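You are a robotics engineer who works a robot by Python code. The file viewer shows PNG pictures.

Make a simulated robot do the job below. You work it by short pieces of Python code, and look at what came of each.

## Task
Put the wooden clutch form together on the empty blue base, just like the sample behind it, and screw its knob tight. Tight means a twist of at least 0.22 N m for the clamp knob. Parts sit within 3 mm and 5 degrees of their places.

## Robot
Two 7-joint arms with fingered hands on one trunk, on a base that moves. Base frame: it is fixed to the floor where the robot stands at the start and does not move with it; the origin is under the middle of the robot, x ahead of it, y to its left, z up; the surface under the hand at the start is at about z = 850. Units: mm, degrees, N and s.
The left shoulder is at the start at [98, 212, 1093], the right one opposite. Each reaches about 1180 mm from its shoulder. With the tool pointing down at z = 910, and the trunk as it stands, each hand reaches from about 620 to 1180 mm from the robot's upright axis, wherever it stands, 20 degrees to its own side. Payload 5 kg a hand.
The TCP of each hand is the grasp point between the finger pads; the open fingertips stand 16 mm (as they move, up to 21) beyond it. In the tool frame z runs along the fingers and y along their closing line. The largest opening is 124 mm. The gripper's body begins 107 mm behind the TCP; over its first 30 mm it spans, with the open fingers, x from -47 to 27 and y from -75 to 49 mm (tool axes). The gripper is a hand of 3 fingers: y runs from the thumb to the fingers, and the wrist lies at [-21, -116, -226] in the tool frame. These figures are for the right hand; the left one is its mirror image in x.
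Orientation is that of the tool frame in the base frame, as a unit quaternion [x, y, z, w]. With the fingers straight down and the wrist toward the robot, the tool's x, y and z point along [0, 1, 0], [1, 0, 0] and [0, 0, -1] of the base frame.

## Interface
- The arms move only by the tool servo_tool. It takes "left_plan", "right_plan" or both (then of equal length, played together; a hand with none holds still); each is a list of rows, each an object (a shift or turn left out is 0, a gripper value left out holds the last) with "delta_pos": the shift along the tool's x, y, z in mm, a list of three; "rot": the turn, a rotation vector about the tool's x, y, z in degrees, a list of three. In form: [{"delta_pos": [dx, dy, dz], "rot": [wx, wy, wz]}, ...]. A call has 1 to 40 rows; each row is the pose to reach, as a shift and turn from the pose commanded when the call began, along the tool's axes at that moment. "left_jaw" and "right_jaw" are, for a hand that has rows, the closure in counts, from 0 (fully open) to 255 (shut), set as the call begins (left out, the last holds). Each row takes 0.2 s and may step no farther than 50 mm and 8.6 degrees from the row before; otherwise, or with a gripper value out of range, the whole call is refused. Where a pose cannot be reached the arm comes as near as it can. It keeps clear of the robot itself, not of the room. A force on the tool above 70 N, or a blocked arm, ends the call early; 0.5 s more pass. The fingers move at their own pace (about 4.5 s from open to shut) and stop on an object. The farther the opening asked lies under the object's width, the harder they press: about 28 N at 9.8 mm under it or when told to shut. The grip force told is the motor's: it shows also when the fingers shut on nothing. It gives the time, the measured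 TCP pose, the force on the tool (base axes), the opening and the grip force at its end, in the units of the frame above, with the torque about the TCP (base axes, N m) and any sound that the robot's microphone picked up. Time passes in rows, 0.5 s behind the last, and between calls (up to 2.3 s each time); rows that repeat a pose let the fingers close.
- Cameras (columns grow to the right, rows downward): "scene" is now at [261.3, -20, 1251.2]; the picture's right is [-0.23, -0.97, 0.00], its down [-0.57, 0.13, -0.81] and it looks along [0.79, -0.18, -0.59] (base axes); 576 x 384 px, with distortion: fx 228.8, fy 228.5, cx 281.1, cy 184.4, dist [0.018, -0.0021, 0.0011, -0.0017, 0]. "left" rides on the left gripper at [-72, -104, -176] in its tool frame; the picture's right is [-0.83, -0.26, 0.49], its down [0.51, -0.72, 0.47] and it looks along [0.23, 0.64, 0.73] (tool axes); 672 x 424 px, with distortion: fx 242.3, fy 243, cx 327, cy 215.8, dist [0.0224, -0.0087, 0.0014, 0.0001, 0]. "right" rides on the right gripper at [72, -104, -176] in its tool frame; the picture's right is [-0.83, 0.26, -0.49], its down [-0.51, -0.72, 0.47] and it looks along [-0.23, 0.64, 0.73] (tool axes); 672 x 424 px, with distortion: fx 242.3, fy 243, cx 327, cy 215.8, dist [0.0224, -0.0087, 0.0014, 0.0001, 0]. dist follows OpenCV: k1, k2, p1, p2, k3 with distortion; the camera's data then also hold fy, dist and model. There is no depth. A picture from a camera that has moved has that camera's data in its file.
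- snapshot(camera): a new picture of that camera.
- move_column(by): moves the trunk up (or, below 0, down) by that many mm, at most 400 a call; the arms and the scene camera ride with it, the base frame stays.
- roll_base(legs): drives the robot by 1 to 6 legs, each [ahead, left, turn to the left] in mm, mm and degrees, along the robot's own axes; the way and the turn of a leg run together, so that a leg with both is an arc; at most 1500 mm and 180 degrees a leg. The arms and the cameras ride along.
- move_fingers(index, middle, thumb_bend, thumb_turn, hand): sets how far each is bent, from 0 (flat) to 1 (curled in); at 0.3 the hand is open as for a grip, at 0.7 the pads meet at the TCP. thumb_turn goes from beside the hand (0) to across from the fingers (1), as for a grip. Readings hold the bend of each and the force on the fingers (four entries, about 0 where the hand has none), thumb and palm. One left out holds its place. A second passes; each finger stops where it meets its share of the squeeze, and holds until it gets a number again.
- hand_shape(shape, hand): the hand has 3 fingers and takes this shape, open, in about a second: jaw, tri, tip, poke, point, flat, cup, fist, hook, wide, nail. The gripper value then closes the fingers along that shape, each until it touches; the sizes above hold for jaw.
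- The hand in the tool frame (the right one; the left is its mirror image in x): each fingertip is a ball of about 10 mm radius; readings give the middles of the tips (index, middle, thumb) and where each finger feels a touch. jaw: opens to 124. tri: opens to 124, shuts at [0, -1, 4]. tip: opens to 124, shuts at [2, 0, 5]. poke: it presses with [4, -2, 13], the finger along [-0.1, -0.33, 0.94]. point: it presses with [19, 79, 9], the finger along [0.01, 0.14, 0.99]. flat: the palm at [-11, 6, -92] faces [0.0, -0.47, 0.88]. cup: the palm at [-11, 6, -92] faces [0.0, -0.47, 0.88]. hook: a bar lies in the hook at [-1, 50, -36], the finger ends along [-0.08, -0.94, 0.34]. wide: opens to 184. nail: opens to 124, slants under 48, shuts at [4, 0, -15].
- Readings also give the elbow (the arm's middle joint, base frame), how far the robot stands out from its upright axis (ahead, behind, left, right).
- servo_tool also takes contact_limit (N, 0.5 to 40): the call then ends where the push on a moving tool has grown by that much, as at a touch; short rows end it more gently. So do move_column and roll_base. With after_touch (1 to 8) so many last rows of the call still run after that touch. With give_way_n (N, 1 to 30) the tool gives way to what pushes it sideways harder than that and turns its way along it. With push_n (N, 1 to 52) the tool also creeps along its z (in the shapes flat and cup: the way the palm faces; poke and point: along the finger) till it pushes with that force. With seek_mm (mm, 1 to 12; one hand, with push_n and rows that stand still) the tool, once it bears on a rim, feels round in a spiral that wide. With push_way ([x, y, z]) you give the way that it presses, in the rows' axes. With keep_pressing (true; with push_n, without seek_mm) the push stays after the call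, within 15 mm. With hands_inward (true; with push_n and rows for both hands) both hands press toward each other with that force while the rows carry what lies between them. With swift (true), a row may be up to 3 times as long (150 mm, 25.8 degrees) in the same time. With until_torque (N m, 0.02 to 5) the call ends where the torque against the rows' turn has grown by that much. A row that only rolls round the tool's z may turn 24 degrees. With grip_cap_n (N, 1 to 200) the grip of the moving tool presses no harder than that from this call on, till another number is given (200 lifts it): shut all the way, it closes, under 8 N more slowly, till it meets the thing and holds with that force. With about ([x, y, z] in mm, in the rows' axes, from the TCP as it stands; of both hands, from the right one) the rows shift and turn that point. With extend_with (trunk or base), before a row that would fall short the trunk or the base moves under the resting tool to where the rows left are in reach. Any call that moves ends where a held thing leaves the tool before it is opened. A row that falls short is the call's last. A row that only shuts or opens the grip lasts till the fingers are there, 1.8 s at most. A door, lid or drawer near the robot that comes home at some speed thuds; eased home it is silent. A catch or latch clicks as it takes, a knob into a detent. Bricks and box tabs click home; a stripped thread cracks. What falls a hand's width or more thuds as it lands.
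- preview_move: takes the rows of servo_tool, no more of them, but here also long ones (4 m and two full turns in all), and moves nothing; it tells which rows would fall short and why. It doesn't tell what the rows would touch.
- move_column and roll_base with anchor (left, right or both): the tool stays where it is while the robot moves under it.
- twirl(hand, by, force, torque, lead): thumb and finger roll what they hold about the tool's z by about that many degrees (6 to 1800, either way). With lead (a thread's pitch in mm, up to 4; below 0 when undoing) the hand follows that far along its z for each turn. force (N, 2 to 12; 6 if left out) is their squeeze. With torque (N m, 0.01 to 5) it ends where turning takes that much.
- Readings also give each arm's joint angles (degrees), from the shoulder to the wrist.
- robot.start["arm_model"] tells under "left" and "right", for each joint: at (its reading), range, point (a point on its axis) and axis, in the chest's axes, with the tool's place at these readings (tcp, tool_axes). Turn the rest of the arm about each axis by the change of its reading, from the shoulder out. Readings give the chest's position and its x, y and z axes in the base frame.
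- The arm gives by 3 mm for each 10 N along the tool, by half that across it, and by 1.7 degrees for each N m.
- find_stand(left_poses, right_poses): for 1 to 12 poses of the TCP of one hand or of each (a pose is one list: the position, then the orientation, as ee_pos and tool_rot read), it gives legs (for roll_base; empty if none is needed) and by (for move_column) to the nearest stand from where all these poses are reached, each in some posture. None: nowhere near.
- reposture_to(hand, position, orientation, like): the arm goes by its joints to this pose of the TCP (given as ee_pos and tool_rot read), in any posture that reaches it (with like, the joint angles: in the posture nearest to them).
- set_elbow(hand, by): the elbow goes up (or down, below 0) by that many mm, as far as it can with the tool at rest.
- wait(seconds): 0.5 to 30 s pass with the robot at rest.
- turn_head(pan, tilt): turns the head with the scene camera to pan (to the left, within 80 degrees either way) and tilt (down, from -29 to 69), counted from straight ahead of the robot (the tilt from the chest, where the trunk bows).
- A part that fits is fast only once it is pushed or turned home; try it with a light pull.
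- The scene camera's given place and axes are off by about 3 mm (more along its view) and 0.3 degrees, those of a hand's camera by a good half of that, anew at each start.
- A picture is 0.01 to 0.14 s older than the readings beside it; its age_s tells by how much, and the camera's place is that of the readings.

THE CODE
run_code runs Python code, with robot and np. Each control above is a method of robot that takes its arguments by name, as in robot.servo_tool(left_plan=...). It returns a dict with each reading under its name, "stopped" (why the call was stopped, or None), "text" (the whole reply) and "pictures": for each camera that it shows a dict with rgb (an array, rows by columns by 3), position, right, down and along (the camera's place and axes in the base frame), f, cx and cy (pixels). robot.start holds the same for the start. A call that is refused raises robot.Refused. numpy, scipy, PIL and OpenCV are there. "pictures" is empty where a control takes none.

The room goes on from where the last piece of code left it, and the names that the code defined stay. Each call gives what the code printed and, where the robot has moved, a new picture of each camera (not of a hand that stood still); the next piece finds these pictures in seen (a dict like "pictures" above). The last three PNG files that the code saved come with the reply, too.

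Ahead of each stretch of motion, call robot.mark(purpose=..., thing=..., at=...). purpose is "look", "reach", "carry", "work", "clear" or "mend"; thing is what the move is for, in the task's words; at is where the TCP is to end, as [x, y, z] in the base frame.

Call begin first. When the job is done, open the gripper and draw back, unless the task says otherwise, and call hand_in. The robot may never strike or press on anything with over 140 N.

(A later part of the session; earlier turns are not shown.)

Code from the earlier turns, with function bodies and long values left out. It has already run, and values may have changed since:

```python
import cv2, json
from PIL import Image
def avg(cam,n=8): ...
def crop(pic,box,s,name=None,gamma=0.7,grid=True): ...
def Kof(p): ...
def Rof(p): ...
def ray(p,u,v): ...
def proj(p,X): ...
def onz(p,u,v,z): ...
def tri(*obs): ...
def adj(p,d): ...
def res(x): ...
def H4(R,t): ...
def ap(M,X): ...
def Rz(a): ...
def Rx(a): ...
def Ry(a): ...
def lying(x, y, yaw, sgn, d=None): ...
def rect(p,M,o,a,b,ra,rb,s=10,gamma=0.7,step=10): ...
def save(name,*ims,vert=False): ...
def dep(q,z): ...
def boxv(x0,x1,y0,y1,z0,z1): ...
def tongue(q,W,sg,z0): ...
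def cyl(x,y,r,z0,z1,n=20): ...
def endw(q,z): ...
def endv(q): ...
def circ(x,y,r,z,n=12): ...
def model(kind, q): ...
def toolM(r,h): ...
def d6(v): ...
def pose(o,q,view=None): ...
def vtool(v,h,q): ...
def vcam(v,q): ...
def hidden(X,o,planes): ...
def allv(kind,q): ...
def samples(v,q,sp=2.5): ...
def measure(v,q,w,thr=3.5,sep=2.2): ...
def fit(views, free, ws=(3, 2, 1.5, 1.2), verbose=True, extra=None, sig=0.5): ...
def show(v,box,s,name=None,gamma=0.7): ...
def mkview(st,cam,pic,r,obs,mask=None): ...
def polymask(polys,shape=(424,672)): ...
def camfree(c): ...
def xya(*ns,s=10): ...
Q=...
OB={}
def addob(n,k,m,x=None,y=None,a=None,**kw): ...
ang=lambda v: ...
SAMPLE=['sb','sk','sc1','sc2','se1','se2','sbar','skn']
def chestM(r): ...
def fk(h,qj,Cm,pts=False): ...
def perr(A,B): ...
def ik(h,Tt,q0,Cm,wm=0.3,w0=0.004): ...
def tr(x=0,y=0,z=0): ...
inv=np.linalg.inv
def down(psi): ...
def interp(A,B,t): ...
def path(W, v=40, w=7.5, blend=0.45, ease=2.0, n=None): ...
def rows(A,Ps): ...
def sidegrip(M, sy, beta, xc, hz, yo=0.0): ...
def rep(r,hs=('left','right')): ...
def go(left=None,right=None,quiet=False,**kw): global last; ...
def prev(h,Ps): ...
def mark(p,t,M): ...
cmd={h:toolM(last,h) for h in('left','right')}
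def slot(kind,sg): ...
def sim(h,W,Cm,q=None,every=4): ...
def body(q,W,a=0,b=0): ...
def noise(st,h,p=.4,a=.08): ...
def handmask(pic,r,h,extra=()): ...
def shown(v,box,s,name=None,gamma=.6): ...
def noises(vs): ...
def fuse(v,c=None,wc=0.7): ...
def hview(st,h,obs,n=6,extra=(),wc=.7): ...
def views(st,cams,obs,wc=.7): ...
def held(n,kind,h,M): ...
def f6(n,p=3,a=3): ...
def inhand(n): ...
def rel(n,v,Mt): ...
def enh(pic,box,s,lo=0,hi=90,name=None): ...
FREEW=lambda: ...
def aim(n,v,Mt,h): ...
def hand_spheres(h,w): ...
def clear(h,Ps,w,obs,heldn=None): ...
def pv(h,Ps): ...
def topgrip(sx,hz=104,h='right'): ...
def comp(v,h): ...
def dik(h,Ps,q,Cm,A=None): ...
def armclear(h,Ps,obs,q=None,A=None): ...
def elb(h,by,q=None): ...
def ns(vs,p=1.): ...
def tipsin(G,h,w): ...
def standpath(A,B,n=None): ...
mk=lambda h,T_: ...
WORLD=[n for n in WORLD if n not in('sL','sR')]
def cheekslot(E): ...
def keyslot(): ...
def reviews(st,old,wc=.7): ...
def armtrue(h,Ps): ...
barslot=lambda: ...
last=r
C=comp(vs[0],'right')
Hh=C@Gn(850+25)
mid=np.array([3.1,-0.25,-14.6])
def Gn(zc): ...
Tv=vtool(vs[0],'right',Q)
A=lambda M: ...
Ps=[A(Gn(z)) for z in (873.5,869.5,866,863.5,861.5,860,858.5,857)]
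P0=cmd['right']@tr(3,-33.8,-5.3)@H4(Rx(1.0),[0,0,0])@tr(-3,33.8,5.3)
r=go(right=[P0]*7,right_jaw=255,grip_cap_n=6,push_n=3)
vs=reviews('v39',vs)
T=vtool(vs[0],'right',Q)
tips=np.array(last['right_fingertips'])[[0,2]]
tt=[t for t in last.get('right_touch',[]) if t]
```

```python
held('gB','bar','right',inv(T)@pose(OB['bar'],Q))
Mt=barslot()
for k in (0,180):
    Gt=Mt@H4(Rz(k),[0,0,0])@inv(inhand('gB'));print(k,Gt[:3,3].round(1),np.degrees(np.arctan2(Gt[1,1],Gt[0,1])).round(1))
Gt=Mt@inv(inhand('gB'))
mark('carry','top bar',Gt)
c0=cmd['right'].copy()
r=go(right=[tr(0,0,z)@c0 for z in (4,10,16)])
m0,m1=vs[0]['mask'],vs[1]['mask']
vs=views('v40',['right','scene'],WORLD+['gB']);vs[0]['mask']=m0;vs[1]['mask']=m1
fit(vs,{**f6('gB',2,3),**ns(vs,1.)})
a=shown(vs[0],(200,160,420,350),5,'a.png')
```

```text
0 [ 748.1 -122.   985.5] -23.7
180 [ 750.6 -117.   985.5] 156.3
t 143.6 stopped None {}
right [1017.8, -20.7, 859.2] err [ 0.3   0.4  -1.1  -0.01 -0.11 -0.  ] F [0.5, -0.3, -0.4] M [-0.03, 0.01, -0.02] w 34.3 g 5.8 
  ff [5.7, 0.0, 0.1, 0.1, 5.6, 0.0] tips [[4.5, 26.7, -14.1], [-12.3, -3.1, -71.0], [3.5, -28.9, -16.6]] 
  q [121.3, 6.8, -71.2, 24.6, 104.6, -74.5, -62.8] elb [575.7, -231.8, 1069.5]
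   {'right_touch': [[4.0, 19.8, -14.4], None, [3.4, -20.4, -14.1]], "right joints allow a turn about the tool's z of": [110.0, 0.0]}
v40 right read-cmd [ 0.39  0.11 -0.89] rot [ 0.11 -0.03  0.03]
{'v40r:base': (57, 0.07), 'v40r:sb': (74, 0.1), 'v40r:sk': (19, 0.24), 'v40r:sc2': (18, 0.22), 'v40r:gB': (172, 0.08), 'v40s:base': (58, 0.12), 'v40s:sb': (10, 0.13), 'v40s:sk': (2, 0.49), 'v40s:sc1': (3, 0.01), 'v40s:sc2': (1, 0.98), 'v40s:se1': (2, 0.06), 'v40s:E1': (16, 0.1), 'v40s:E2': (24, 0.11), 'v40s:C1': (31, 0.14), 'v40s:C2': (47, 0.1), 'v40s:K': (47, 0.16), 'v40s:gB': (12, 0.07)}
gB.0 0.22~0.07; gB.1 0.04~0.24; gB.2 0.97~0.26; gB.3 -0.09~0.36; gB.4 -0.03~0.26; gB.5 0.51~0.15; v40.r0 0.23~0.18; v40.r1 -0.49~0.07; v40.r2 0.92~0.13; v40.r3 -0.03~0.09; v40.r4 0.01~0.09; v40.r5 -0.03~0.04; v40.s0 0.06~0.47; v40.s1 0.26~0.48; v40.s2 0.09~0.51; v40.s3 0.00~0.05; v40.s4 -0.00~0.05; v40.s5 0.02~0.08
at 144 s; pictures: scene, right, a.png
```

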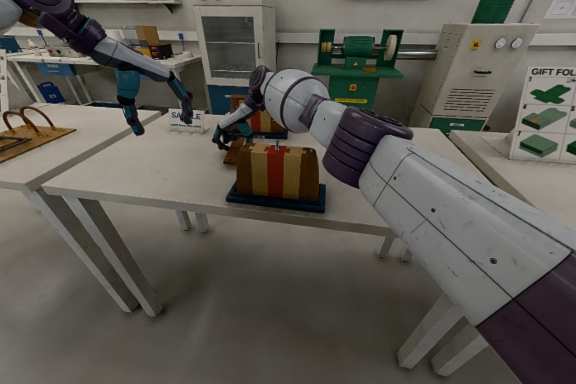

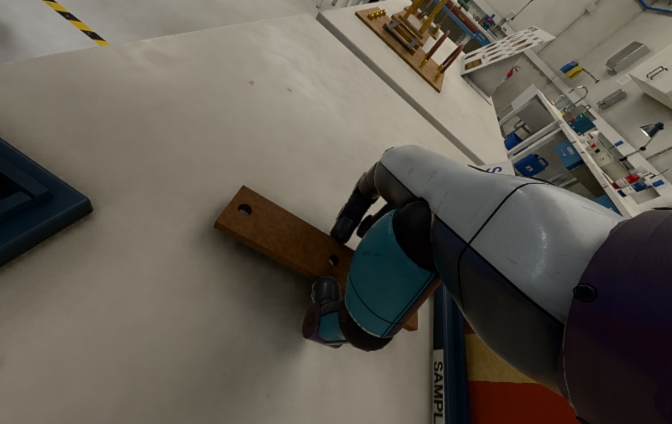

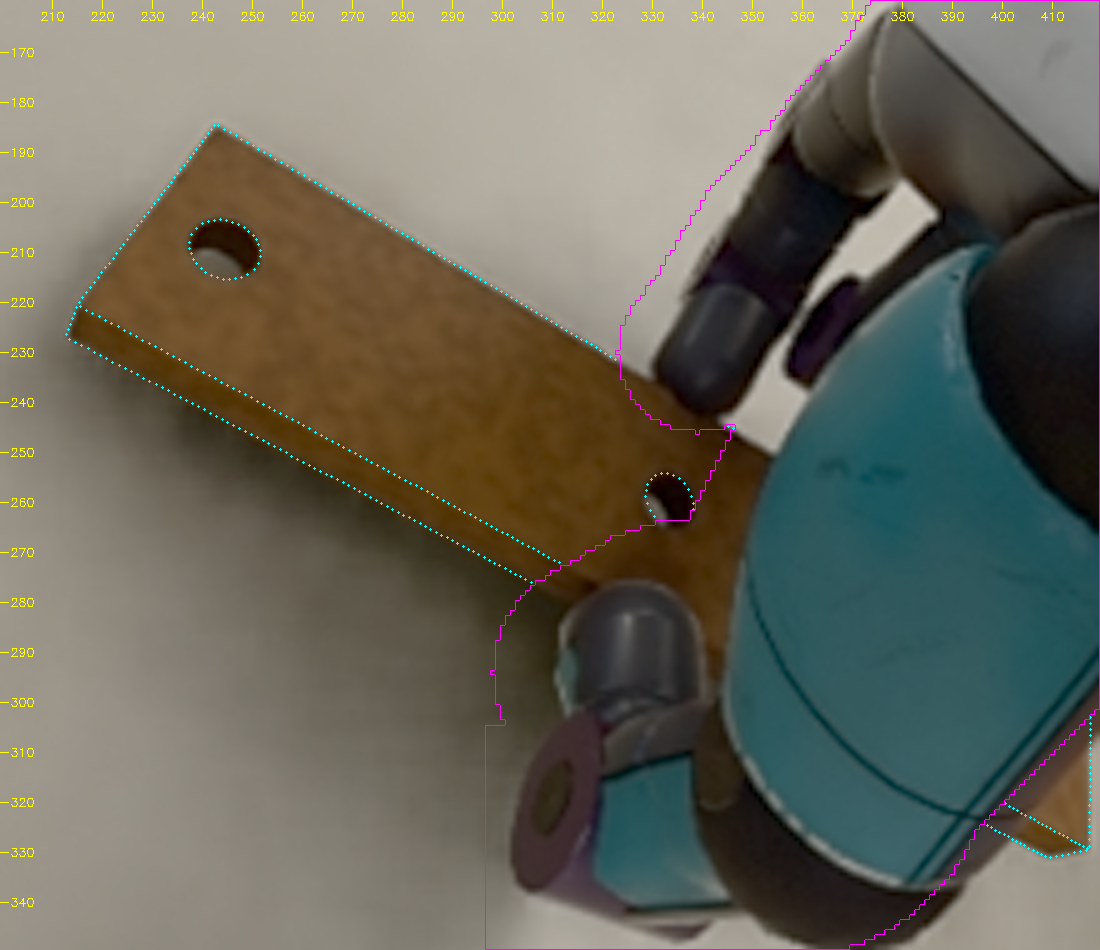

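```python
Gt=barslot()@inv(inhand('gB'))
c0=cmd['right'].copy()
W1=interp(c0,Gt,.22);W1[:3,3]=[985,-30,985]
W2=interp(c0,Gt,.72);W2[:3,3]=[860,-78,1040]
W3=tr(0,0,50)@Gt
Hh=tr(0,0,28)@Gt
Ps=path([c0,W1,W2,W3,Hh],v=26,w=6)
print(len(Ps));print(np.array([p[:3,3] for p in Ps]).round(0).tolist())
clear('right',Ps,40,WORLD,'gB');armtrue('right',Ps);pv('right',Ps)
print(np.round(dik('right',Ps,last['right_joint angles'],chestM(last)),0))
```

```text
21
[[1016.0, -22.0, 866.0], [1011.0, -23.0, 884.0], [1005.0, -25.0, 908.0], [999.0, -26.0, 932.0], [991.0, -29.0, 955.0], [979.0, -33.0, 976.0], [967.0, -37.0, 990.0], [953.0, -42.0, 999.0], [938.0, -48.0, 1006.0], [924.0, -53.0, 1012.0], [909.0, -59.0, 1018.0], [895.0, -65.0, 1025.0], [880.0, -70.0, 1030.0], [863.0, -77.0, 1035.0], [844.0, -84.0, 1037.0], [823.0, -93.0, 1039.0], [800.0, -102.0, 1038.0], [777.0, -111.0, 1037.0], [754.0, -120.0, 1036.0], [748.0, -122.0, 1021.0], [748.0, -122.0, 1014.0]]
right 21 {'E1': (19.9, 'row', 20, 's', 36), 'E2': (19.9, 'row', 20, 's', 32), 'C1': (9.0, 'row', 20, 's', 0), 'C2': (8.9, 'row', 20, 's', 8), 'K': (7.9, 'row', 20, 's', 42), 'table': -2.4}
[27, 44, 62, 76, 90, 104, 115, 124, 131, 137, 144, 152, 161, 168, 175, 182, 188, 195, 200, 189, 185]
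every row is in reach
[[121.   8. -71.  28. 104. -74. -60.]
 [122.  12. -72.  35. 103. -72. -53.]
 [122.  15. -73.  42. 102. -70. -45.]
 [124.  17. -74.  47. 100. -69. -37.]
 [125.  20. -75.  53.  98. -67. -28.]
 [127.  23. -77.  59.  95. -66. -18.]
 [128.  25. -78.  65.  92. -65.  -8.]
 [129.  28. -80.  70.  88. -64.   2.]
 [131.  30. -81.  75.  84. -65.  11.]
 [132.  32. -83.  80.  81. -66.  21.]
 [133.  33. -84.  84.  77. -67.  29.]
 [135.  34. -85.  88.  75. -70.  38.]
 [136.  35. -85.  91.  72. -73.  46.]
 [137.  36. -86.  95.  70. -76.  53.]
 [138.  38. -87.  98.  68. -80.  61.]
 [139.  39. -87. 102.  67. -84.  68.]
 [140.  40. -88. 105.  67. -89.  75.]
 [141.  41. -88. 109.  67. -93.  82.]
 [141.  41. -88. 112.  67. -97.  89.]
 [140.  42. -89. 113.  66. -98.  91.]
 [140.  42. -89. 114.  66. -98.  91.]]
at 144 s; pictures: scene
```

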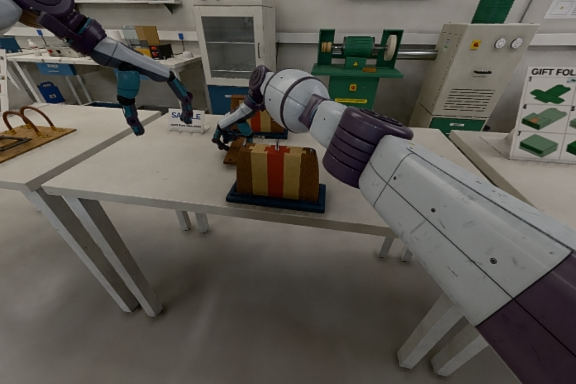

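```python
def bez(A_,p1,p2,B_,n,r0=0.,r1=1.):
    out=[]
    ts=np.linspace(0,1,400);Pb=((1-ts)**3)[:,None]*A_[:3,3]+(3*(1-ts)**2*ts)[:,None]*np.array(p1)+(3*(1-ts)*ts**2)[:,None]*np.array(p2)+(ts**3)[:,None]*B_[:3,3]
    L=np.r_[0,np.cumsum(np.linalg.norm(np.diff(Pb,axis=0),axis=1))];L/=L[-1]
    sp=np.minimum(1,np.minimum(np.arange(1,n+1),np.arange(n,0,-1))/4.);s=np.cumsum(sp)/sp.sum()
    for si in s:
        M=interp(A_,B_,float(np.clip((si-r0)/(r1-r0),0,1)));M[:3,3]=[np.interp(si,L,Pb[:,i]) for i in range(3)];out.append(M)
    return out
Ps=bez(c0,[1005,-25,1040],[790,-105,1085],Hh,21,.03,.97)
print(np.array([p[:3,3] for p in Ps]).round(0).tolist())
clear('right',Ps,40,WORLD,'gB');pv('right',Ps)
r=go(right=Ps)
vs=views('v41',['right','left','scene'],WORLD+['gB']);vs[0]['mask']=m0
a=shown(vs[0],(150,130,480,424),4,'a.png')
a=shown(vs[1],(320,0,540,250),4,'b.png')
a=shown(vs[2],(200,70,360,220),7,'c.png')
```

```text
[[1017.0, -21.0, 866.0], [1016.0, -22.0, 877.0], [1013.0, -23.0, 893.0], [1007.0, -25.0, 914.0], [999.0, -28.0, 934.0], [988.0, -32.0, 953.0], [976.0, -36.0, 971.0], [961.0, -42.0, 986.0], [946.0, -47.0, 1001.0], [929.0, -54.0, 1013.0], [911.0, -60.0, 1023.0], [892.0, -68.0, 1032.0], [872.0, -75.0, 1039.0], [852.0, -82.0, 1043.0], [831.0, -90.0, 1046.0], [811.0, -98.0, 1046.0], [791.0, -106.0, 1043.0], [771.0, -113.0, 1035.0], [758.0, -118.0, 1027.0], [751.0, -121.0, 1019.0], [748.0, -122.0, 1014.0]]
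right 21 {'E1': (19.9, 'row', 20, 's', 36), 'E2': (19.9, 'row', 20, 's', 32), 'C1': (9.0, 'row', 20, 's', 0), 'C2': (8.9, 'row', 20, 's', 8), 'K': (7.2, 'row', 18, 's', 16), 'table': -2.5}
every row is in reach
t 148.3 stopped None {}
right [748.9, -123.0, 1013.8] err [ 0.9  -0.79 -0.68  0.24  0.08  0.15] F [0.7, 0.9, -0.8] M [0.03, 0.0, 0.0] w 34.3 g 6.4 
  ff [5.7, 0.1, 0.0, 0.0, 5.6, 0.0] tips [[4.5, 26.7, -14.1], [-12.3, -3.1, -71.0], [3.5, -28.9, -16.6]] 
  q [140.5, 42.1, -89.6, 113.8, 66.3, -97.0, 91.4] elb [462.4, -504.4, 1192.7]
   {'right_touch': [[3.9, 19.9, -14.3], None, [2.7, -19.9, -13.7]], "right joints allow a turn about the tool's z of": [110.0, -240.0]}
v41 right read-cmd [ 0.74 -1.11 -0.9 ] rot [0.25 0.05 0.12]
v41 left read-cmd [-1.55  1.49 -0.09] rot [-0.08 -0.17  0.16]
at 148 s; pictures: scene, right, a.png, b.png, c.png
```

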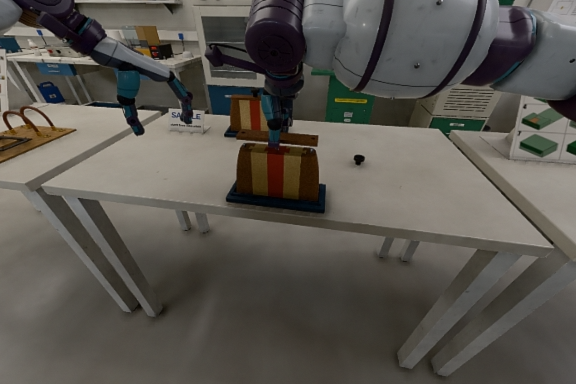

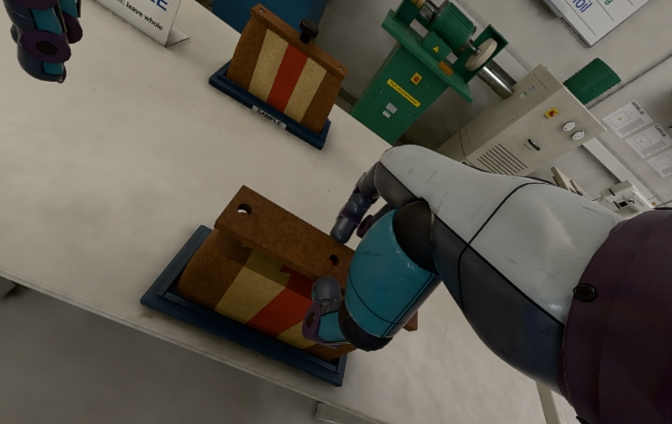

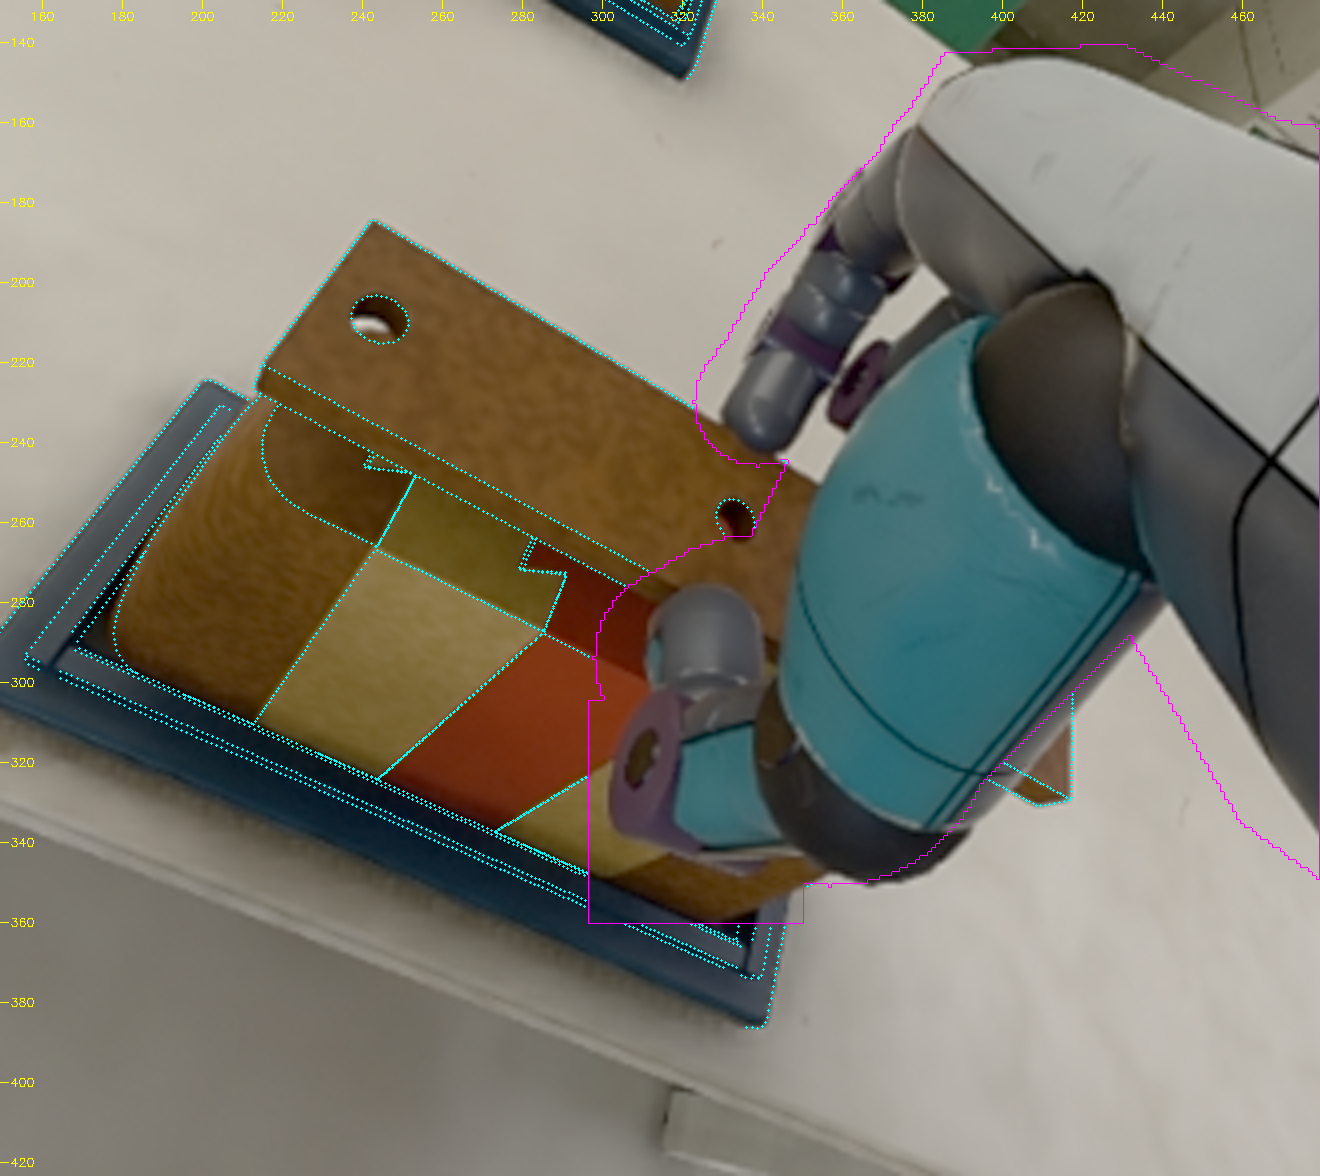

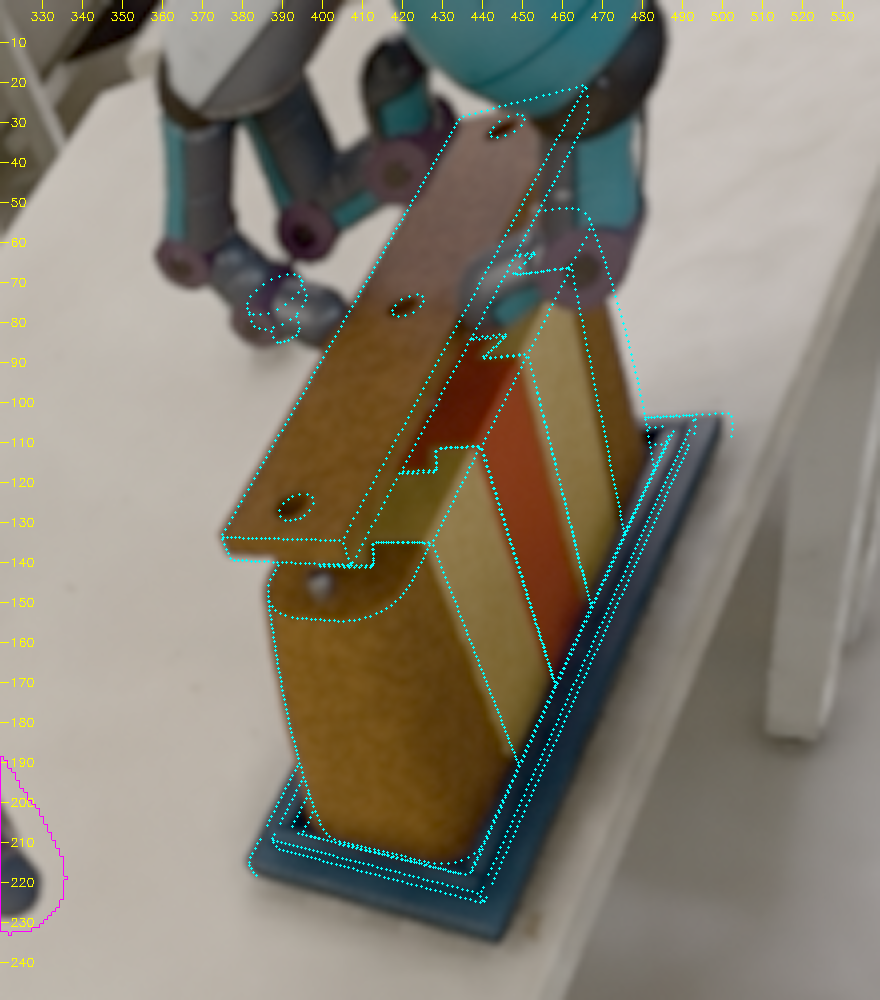

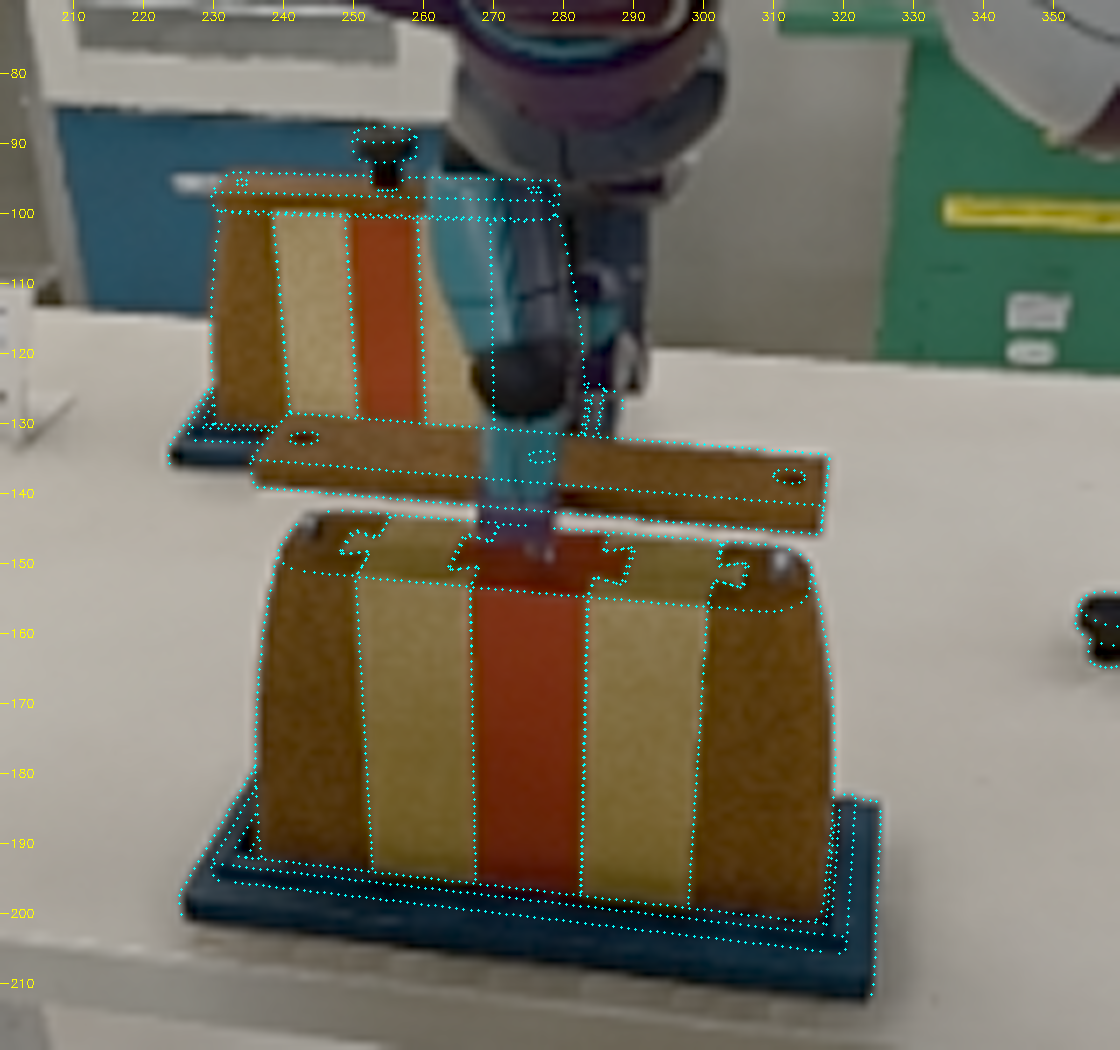

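```python
mL0=vs[1]['mask'].copy()
def setmasks(vs,dl=(0,0),dsv=0):
    vs[0]['mask']=m0
    o=np.array(dl)
    vs[1]['mask']=mL0|polymask([(np.array([(340,-30),(340,95),(398,95),(408,76),(432,32),(452,32),(452,58),(432,68),(432,86),(455,86),(482,75),(492,-30)])+o).tolist()])
    vs[1]['skip']=tuple(SAMPLE)+('knob',)
    vs[2]['mask']=polymask([(np.array([(258,-20),(258,118),(265,122),(265,152),(282,152),(282,134),(295,132),(310,-20)])+[0,dsv]).tolist()],shape=(384,576))
setmasks(vs)
fit(vs,{**f6('gB',2,3),**ns(vs,1.)})
print('rel',rel('gB',vs[0],barslot()).round(2))
Bs=barslot()
for n,s in(('E1',-1),('E2',1)):
    print(n,OB[n],[round(Q[n+'.'+k],2) for k in 'xya'], (inv(Bs)@pose(OB[n],Q)).round(3))
print({k:round(v,2) for k,v in Q.items() if '.' not in k})
```

```text
{'v41r:base': (92, 0.08), 'v41r:sb': (79, 0.13), 'v41r:sk': (42, 0.11), 'v41r:sc1': (42, 0.08), 'v41r:sc2': (42, 0.06), 'v41r:se1': (35, 0.07), 'v41r:se2': (36, 0.08), 'v41r:sbar': (77, 0.1), 'v41r:skn': (36, 0.18), 'v41r:E1': (35, 0.17), 'v41r:C1': (72, 0.09), 'v41r:C2': (12, 0.06), 'v41r:K': (42, 0.15), 'v41r:gB': (150, 0.07), 'v41l:base': (109, 0.59), 'v41l:E1': (44, 0.08), 'v41l:E2': (8, 0.16), 'v41l:C1': (63, 0.16), 'v41l:C2': (40, 0.06), 'v41l:K': (56, 0.08), 'v41l:gB': (80, 0.11), 'v41s:base': (51, 0.11), 'v41s:knob': (16, 0.22), 'v41s:sb': (5, 0.11), 'v41s:sk': (16, 0.06), 'v41s:sc1': (4, 0.03), 'v41s:sc2': (22, 0.09), 'v41s:se2': (17, 0.17), 'v41s:sbar': (20, 0.16), 'v41s:skn': (3, 0.24), 'v41s:E1': (19, 0.1), 'v41s:E2': (21, 0.09), 'v41s:C1': (27, 0.12), 'v41s:C2': (43, 0.09), 'v41s:K': (43, 0.16), 'v41s:gB': (58, 0.13)}
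gB.0 0.22~0.07; gB.1 0.00~0.14; gB.2 0.91~0.16; gB.3 -0.29~0.26; gB.4 0.20~0.12; gB.5 0.47~0.09; v41.r0 -0.45~0.07; v41.r1 -0.23~0.08; v41.r2 0.69~0.15; v41.r3 -0.10~0.02; v41.r4 0.07~0.03; v41.r5 0.01~0.01; v41.l0 -1.03~0.20; v41.l1 -2.00~0.44; v41.l2 -0.04~0.39; v41.l3 0.07~0.06; v41.l4 -0.06~0.05; v41.l5 0.08~0.06; v41.s0 0.20~0.40; v41.s1 0.30~0.42; v41.s2 0.09~0.49; v41.s3 0.01~0.04; v41.s4 -0.01~0.04; v41.s5 -0.03~0.05
rel [ 0.71  0.05 27.12  0.15  0.52  0.15]
E1 {'n': 'E1', 'k': 'end', 'm': 'on', 'p': 'base', 'a0': 180, 'f': <function <lambda> at 0x7f78dfa31bc0>} [0.88, 0.02, 0.95] [[  -1.      0.02    0.    -59.82]
 [  -0.02   -1.      0.      0.45]
 [   0.      0.      1.   -125.  ]
 [   0.      0.      0.      1.  ]]
E2 {'n': 'E2', 'k': 'end', 'm': 'on', 'p': 'base', 'a0': 0, 'f': <function <lambda> at 0x7f78dfa4f600>} [1.13, 0.41, -0.94] [[   1.      0.02    0.     60.18]
 [  -0.02    1.      0.      0.84]
 [   0.      0.      1.   -125.  ]
 [   0.      0.      0.      1.  ]]
{'H': 125.07, 'Db': 70.16, 'Dt': 48.1, 'Wc': 39.73, 'Wk': 39.78, 'We': 49.14, 'Wet': 32.04, 'ep': 2.14, 'er': 16.22, 'ert': 16.14, 'ta': 4.57, 'tb': 9.0, 'tt': 9.77, 'tz': 30.0, 'ga': 5.59, 'zt': 849.96, 'px': 22.0, 'pr': 3.7, 'ph': 8.0, 'sr': 3.7, 'sh': 20.0, 'bL': 187.75, 'bW': 39.77, 'bT': 9.9, 'bh': 81.81, 'hr': 5.34, 'hr0': 4.8, 'iL': 223.03, 'iW': 72.91, 'rw': 7.4, 'rh': 8.04, 'pT': 15.89, 'pL': 259.73, 'pW': 109.86, 'kr0': 8.54, 'kh0': 17.07, 'kr': 17.37, 'kh': 27.1, 'gap': 0.13, 'wk': 0, 'wc': 0, 'cw': 1.56, 'cv': 3.0, 'pr_': 2.82, 'ke': 4.52, 'gc': 10.06, 'gd': 10.56, 'gs': 3.97}
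at 148 s; pictures: none, as the robot has not moved
```

```python
Bt=barslot()@H4(Rz(.1),[0,.1,0])
Ps=[aim('gB',vs[0],tr(0,0,z)@Bt,'right') for z in (24.5,22.5,21,19.5,17.5,14,10.5)]
r=go(right=Ps,contact_limit=2.5)
vs=views('v42',['right','left','scene'],WORLD+['gB']);setmasks(vs,(2,11),6)
fit(vs,{**f6('gB',2,3),**ns(vs,1.)},verbose=False)
print('rel',rel('gB',vs[0],Bt).round(2),[round(Q['gB.%d'%i],2) for i in range(6)])
a=shown(vs[1],(340,20,520,240),4,'b.png')
```

```text
t 150.1 stopped None {}
right [748.0, -121.2, 996.8] err [-0.31  0.4  -1.08  0.08 -0.23 -0.31] F [0.8, -0.5, -1.0] M [0.0, 0.0, 0.0] w 34.3 g 6.3 
  ff [5.6, 0.0, 0.0, 0.0, 5.6, 0.0] tips [[4.5, 26.7, -14.1], [-12.3, -3.1, -71.0], [3.5, -28.9, -16.6]] 
  q [139.3, 41.7, -90.2, 114.2, 65.0, -97.1, 92.5] elb [468.3, -499.8, 1185.0]
   {'right_touch': [[4.5, 20.0, -14.3], None, [2.8, -20.0, -13.8]], "right joints allow a turn about the tool's z of": [110.0, -240.0]}
v42 right read-cmd [-0.42  0.1  -0.64] rot [ 0.18 -0.22 -0.41]
v42 left read-cmd [-1.45  1.58 -0.14] rot [-0.08 -0.17  0.15]
rel [-0.66 -0.26 10.46  0.14  0.06 -0.43] [0.24, 0.03, 0.99, -0.2, 0.26, 0.49]
at 150 s; pictures: scene, right, b.png
```

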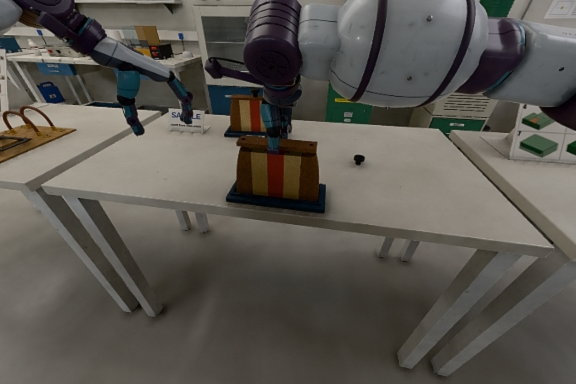

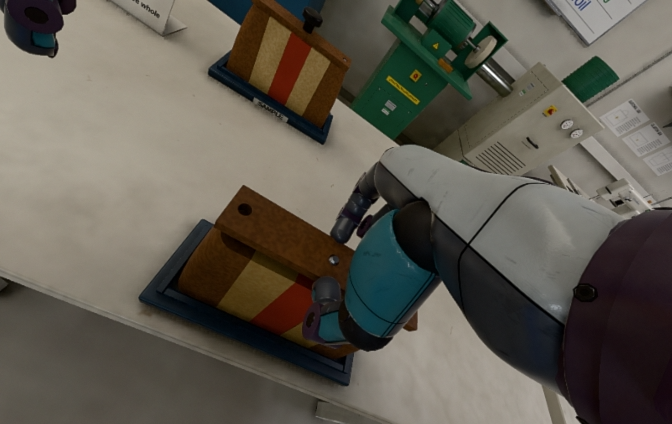

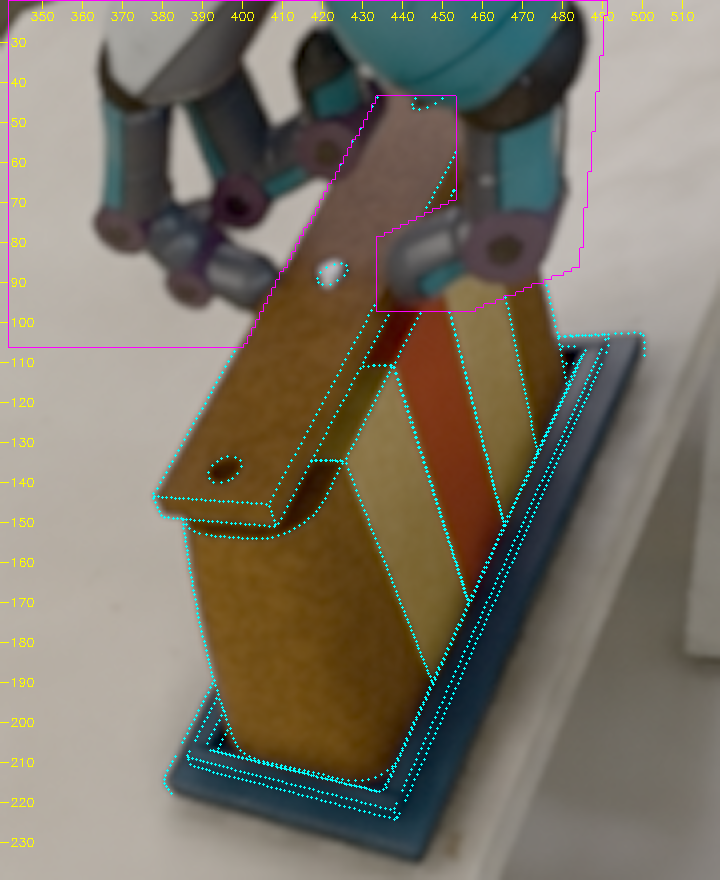

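```python
Bt2=Bt@H4(Rz(-.1),[-.2,-.05,0])
Ps=[aim('gB',vs[0],tr(0,0,z)@Bt2,'right') for z in (9,7.5,5.5,3,1,-0.5,-2)]
r=go(right=Ps,contact_limit=4)
vs=views('v43',['right','left','scene'],WORLD+['gB']);setmasks(vs,(3,18),9)
fit(vs,{**f6('gB',2,3),**ns(vs,1.)},verbose=False)
print('rel',rel('gB',vs[0],Bt).round(2),[round(Q['gB.%d'%i],2) for i in range(6)])
a=shown(vs[1],(340,20,520,240),4,'b.png')
crop(vs[0]['pic'],(180,160,440,360),5,'a.png')
crop(vs[2]['pic'],(215,110,335,215),9,'c.png');
```

```text
t 152.3 stopped stopped in row 7 (right hand): the force on the tool changed by as much as was asked; the commanded pose now lies on the row's line, as far along as the tool got {}
right [747.3, -122.0, 986.7] err [0. 0. 0. 0. 0. 0.] F [-0.3, 0.5, 0.5] M [0.0, 0.03, 0.01] w 34.5 g 6.1 
  ff [5.9, 0.1, 0.0, 0.0, 5.9, 0.1] tips [[3.8, 27.6, -14.9], [-12.3, -3.1, -71.0], [3.5, -28.9, -16.6]] 
  q [139.0, 42.0, -90.4, 114.2, 65.0, -96.4, 92.1] elb [468.2, -506.0, 1174.9]
   {'right_touch': [[3.6, 18.4, -15.4], None, [2.7, -21.0, -13.7]], "right joints allow a turn about the tool's z of": [110.0, -240.0], 'stopped in row 7 (right hand)': "the force on the tool changed by as much as was asked; the commanded pose now lies on the row's line, as far along as the tool got"}
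v43 right read-cmd [ 0.1  -0.01 -0.06] rot [ 0.08 -0.06  0.02]
v43 left read-cmd [-1.67  1.58  0.13] rot [-0.08 -0.19  0.16]
rel [-0.38 -0.41  0.45  0.91 -0.07  0.33] [0.17, -0.07, 0.44, -1.51, 0.17, 0.24]
at 152 s; pictures: scene, right, b.png, a.png, c.png
```

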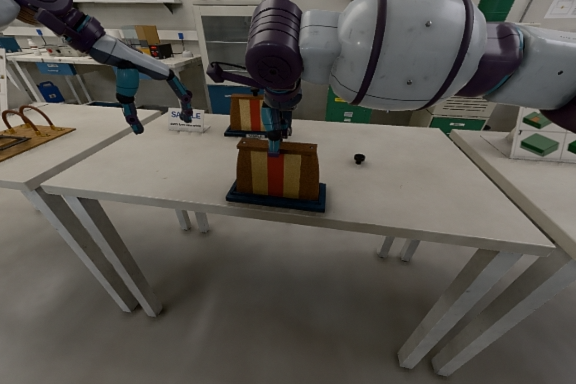

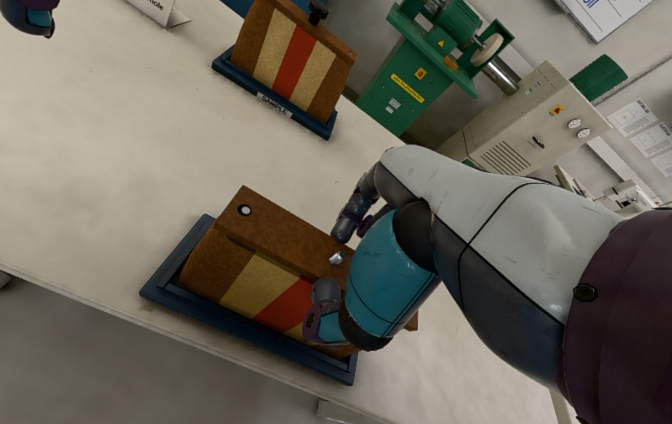

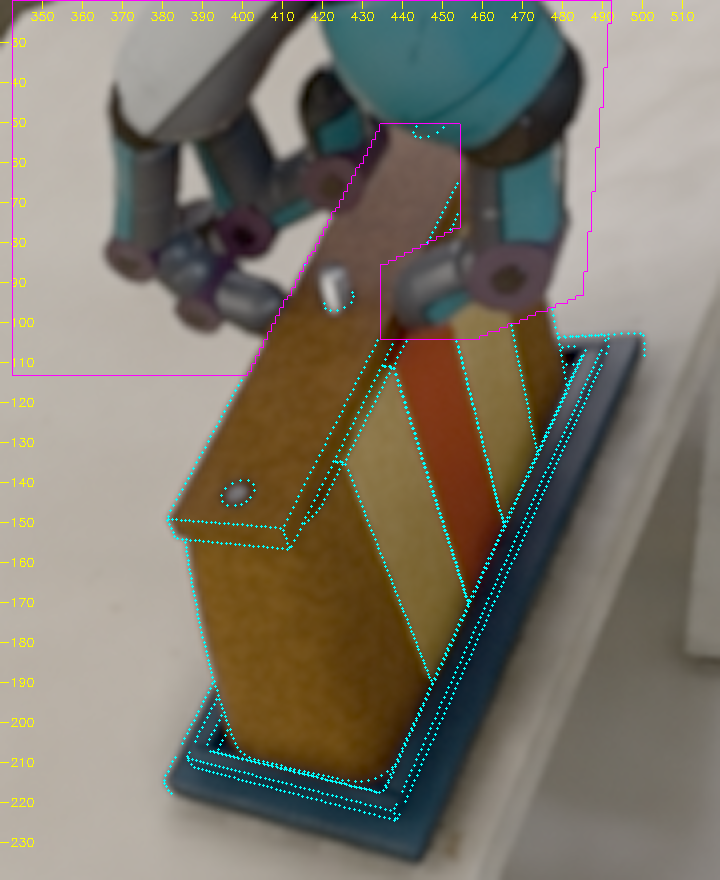

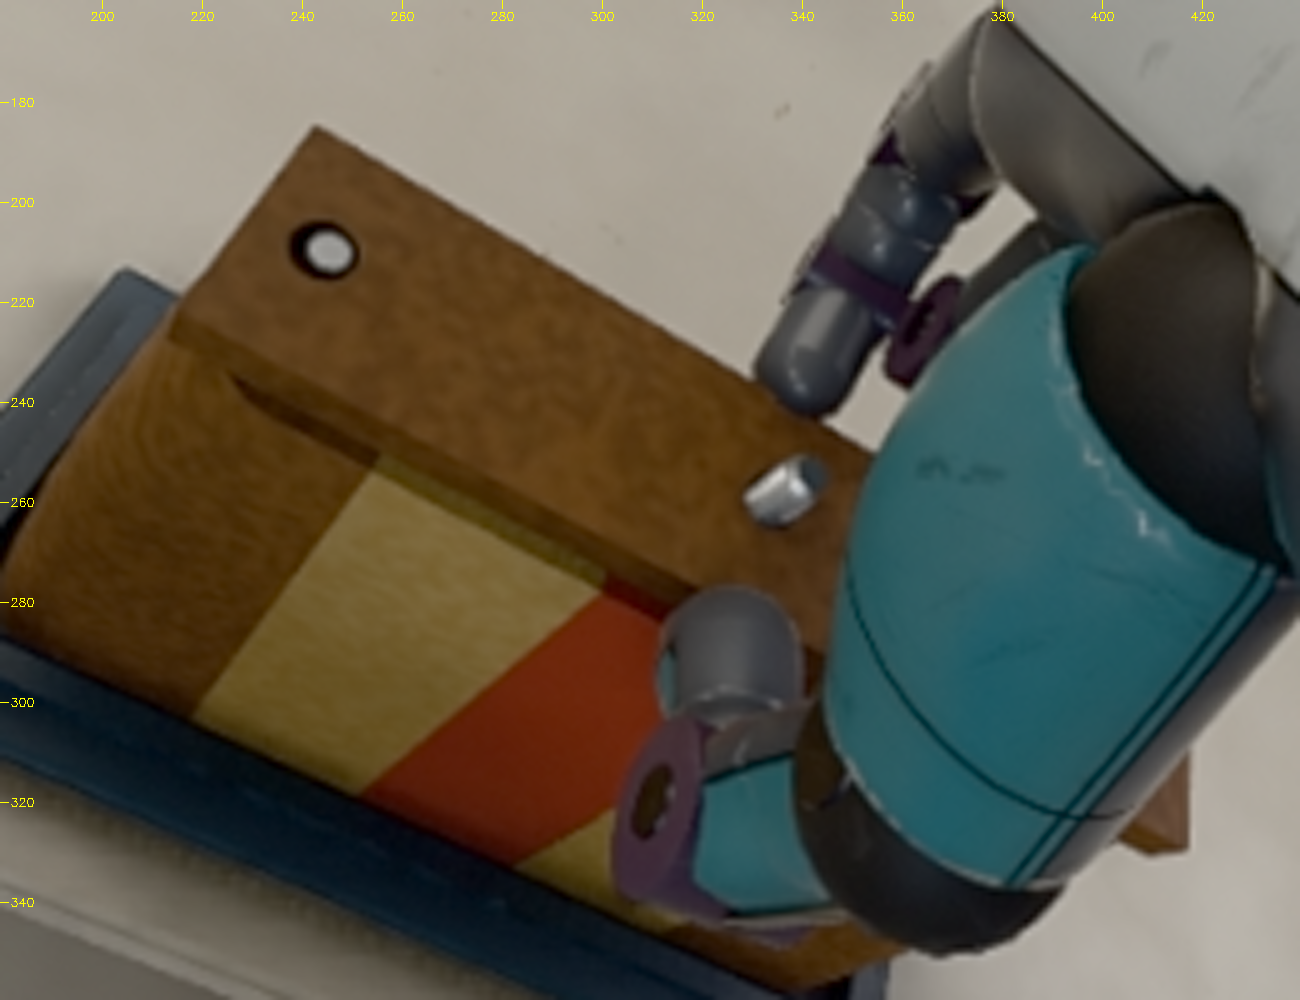

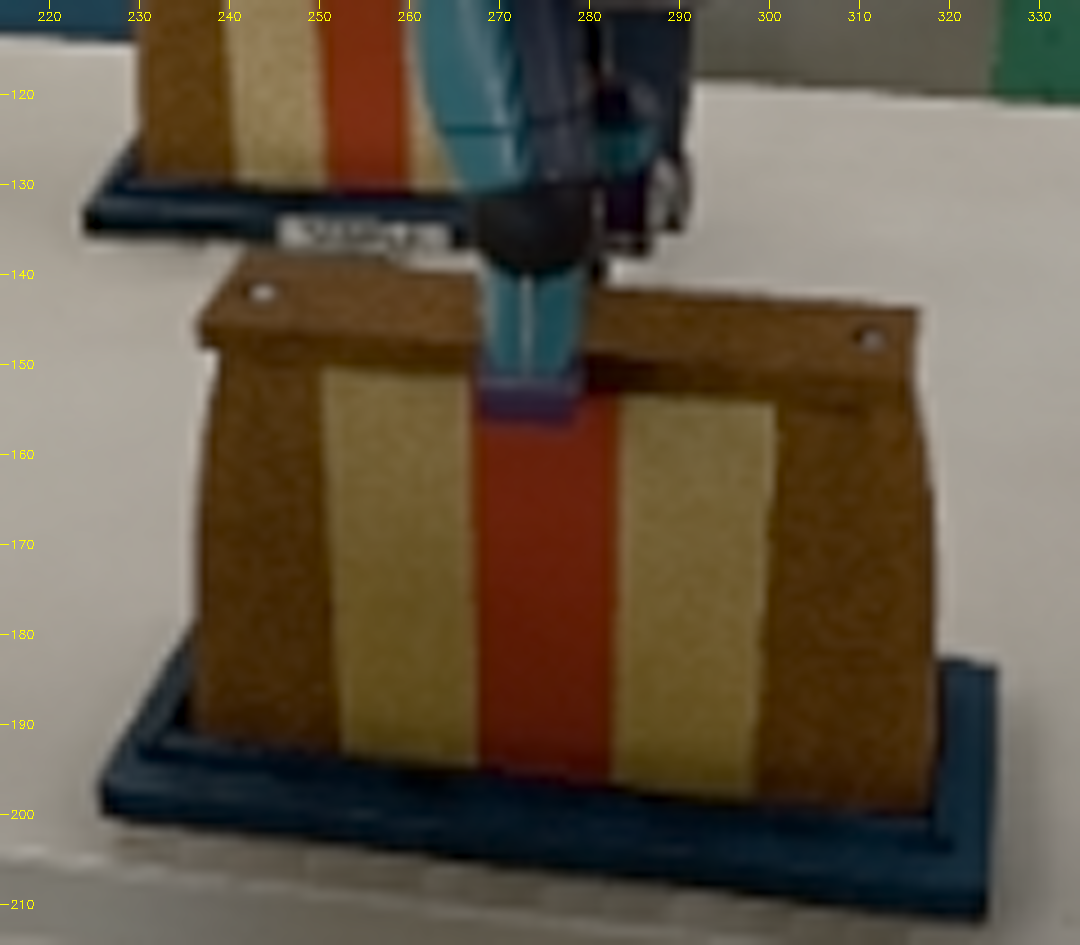

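```python
c0=cmd['right'].copy()
Up=H4(down(-23.2),c0[:3,3]+[0,0,48])
mark('clear','top bar',Up)
r=go(right=[c0,interp(c0,Up,.12),interp(c0,Up,.45),interp(c0,Up,.85),Up],right_jaw=150,grip_cap_n=8)
r=robot.hand_shape(shape='tip',hand='right');last=r;rep(r,('right',))
addob('B','bar','on',Q['K.x'],Q['K.y'],0,p='base',a0=0,f=lambda q:[0,0,q['pT']+125])
print(OB['sbar'],OB['sbar']['f'](Q),OB['E1']['f'](Q), OB['skn'], OB['skn']['f'](Q))
```

```text
t 154.6 stopped None {}
right [748.4, -122.8, 1033.2] err [ 1.1  -0.8  -1.5  -0.35 -0.09  0.2 ] F [1.2, -0.4, 0.9] M [0.01, 0.02, 0.05] w 51.1 g 0.0 
  ff [0.0, 0.1, 0.0, 0.0, 0.0, 0.1] tips [[3.1, 34.5, -11.7], [-13.2, -3.8, -56.9], [1.7, -36.4, -12.7]] 
  q [141.5, 41.4, -88.1, 112.6, 68.0, -98.7, 89.9] elb [466.8, -501.2, 1200.3]
   {"right joints allow a turn about the tool's z of": [110.0, -240.0]}
t 155.5 stopped None {}
right [748.6, -122.8, 1033.3] err [ 1.3  -0.8  -1.4  -0.35 -0.09  0.2 ] F [0.1, 1.1, 0.0] M [0.0, 0.02, -0.02] w 114.4 g 0.1 
  ff [0.0, 0.1, 0.0, 0.0, 0.0, 0.1] tips [[0.8, 67.7, 3.7], [-13.2, -3.8, -56.9], [1.9, -71.1, 3.3]] 
  q [141.5, 41.4, -88.1, 112.5, 68.0, -98.7, 89.8] elb [465.4, -501.5, 1200.0]
{'n': 'sbar', 'k': 'bar', 'm': 'on', 'p': 'sb', 'a0': 0, 'f': <function <lambda> at 0x7f78dfd962a0>} [0, 0, 140.9577294053933] [-59.87876252772168, 0, 15.888825102875053] {'n': 'skn', 'k': 'knob', 'm': 'on', 'p': 'sb', 'a0': 0, 'f': <function <lambda> at 0x7f78dfd96340>} [0, 0, 150.8563557015367]
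at 156 s; pictures: scene, right
```

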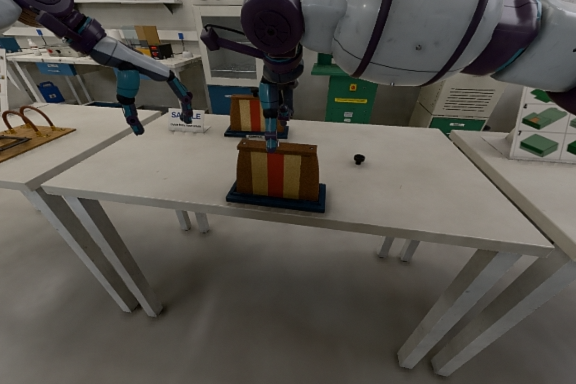

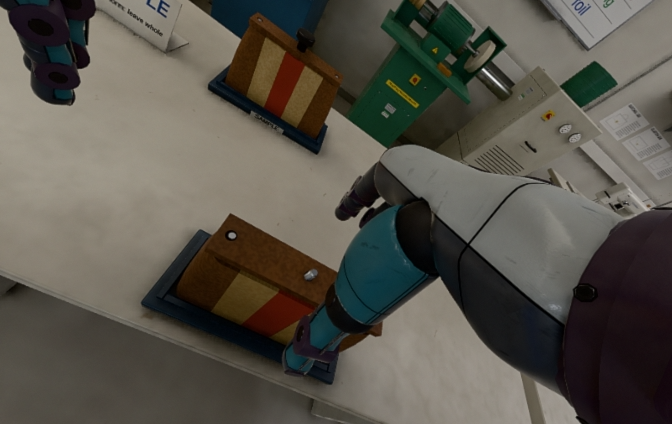

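```python
WORLD.append('B')
vs=views('v44',['right','left','scene'],WORLD)
vs[1]['mask']=mL0|polymask([[(330,-30),(330,95),(385,95),(400,60),(440,30),(455,60),(470,90),(520,90),(520,-30)]]);vs[1]['skip']=tuple(SAMPLE)+('knob','base')
vs[2]['mask']=polymask([[(258,-20),(258,118),(262,122),(262,154),(280,154),(282,134),(297,125),(310,-20)]],shape=(384,576))
fit(vs,{**xya('B',s=2),**xya('K',s=1),**ns(vs,1.)})
def drawstud(v,box,s,name):
    a=shown(v,box,s).copy();c=vcam(v,Q);MK=pose(OB['K'],Q)
    th=np.linspace(0,2*np.pi,24,endpoint=False)
    for z,rr,col in((145,3.0,(255,0,0)),(144,4,(0,255,0)),(135,4,(255,255,0))):
        uv=proj(c,ap(MK,np.c_[rr*np.cos(th),rr*np.sin(th),z+0*th]))
        for u in uv: cv2.circle(a,(int((u[0]-box[0]+.5)*s),int((u[1]-box[1]+.5)*s)),1,col,-1)
    Image.fromarray(a).save(name)
drawstud(vs[0],(285,250,340,300),18,'a.png');drawstud(vs[1],(395,65,450,115),18,'b.png');shown(vs[1],(320,0,540,250),4,'c.png');
```

```text
v44 right read-cmd [ 0.6  -0.08 -0.95] rot [-0.35 -0.04  0.13]
v44 left read-cmd [-1.75  1.69 -0.14] rot [-0.07 -0.17  0.16]
{'v44r:base': (74, 0.08), 'v44r:sb': (79, 0.1), 'v44r:sk': (40, 0.1), 'v44r:sc1': (41, 0.05), 'v44r:sc2': (40, 0.05), 'v44r:se1': (33, 0.07), 'v44r:se2': (32, 0.11), 'v44r:sbar': (79, 0.12), 'v44r:skn': (33, 0.14), 'v44r:E1': (14, 0.12), 'v44r:C1': (51, 0.08), 'v44r:C2': (17, 0.12), 'v44r:K': (49, 0.1), 'v44r:B': (167, 0.08), 'v44l:E1': (22, 0.06), 'v44l:E2': (5, 0.15), 'v44l:C1': (52, 0.11), 'v44l:C2': (47, 0.06), 'v44l:K': (51, 0.05), 'v44l:B': (119, 0.1), 'v44s:base': (60, 0.09), 'v44s:knob': (16, 0.11), 'v44s:sb': (11, 0.1), 'v44s:sk': (16, 0.07), 'v44s:sc1': (3, 0.04), 'v44s:sc2': (24, 0.08), 'v44s:se2': (18, 0.06), 'v44s:sbar': (20, 0.2), 'v44s:skn': (3, 0.19), 'v44s:E1': (15, 0.11), 'v44s:E2': (11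, 0.16), 'v44s:C1': (36, 0.1), 'v44s:C2': (36, 0.08), 'v44s:K': (36, 0.1), 'v44s:B': (64, 0.12)}
B.x 0.51~0.15; B.y -0.75~0.10; B.a 0.35~0.07; K.x 1.27~0.20; K.y -0.26~0.11; K.a -0.23~0.25; v44.r0 -0.17~0.12; v44.r1 0.10~0.10; v44.r2 0.64~0.23; v44.r3 -0.12~0.03; v44.r4 0.07~0.05; v44.r5 -0.07~0.01; v44.l0 -0.94~0.26; v44.l1 -1.56~0.53; v44.l2 0.19~0.50; v44.l3 0.03~0.08; v44.l4 -0.03~0.07; v44.l5 0.13~0.06; v44.s0 0.17~0.40; v44.s1 0.17~0.42; v44.s2 0.17~0.49; v44.s3 -0.01~0.04; v44.s4 -0.01~0.04; v44.s5 -0.01~0.05
at 159 s; pictures: a.png, b.png, c.png
```

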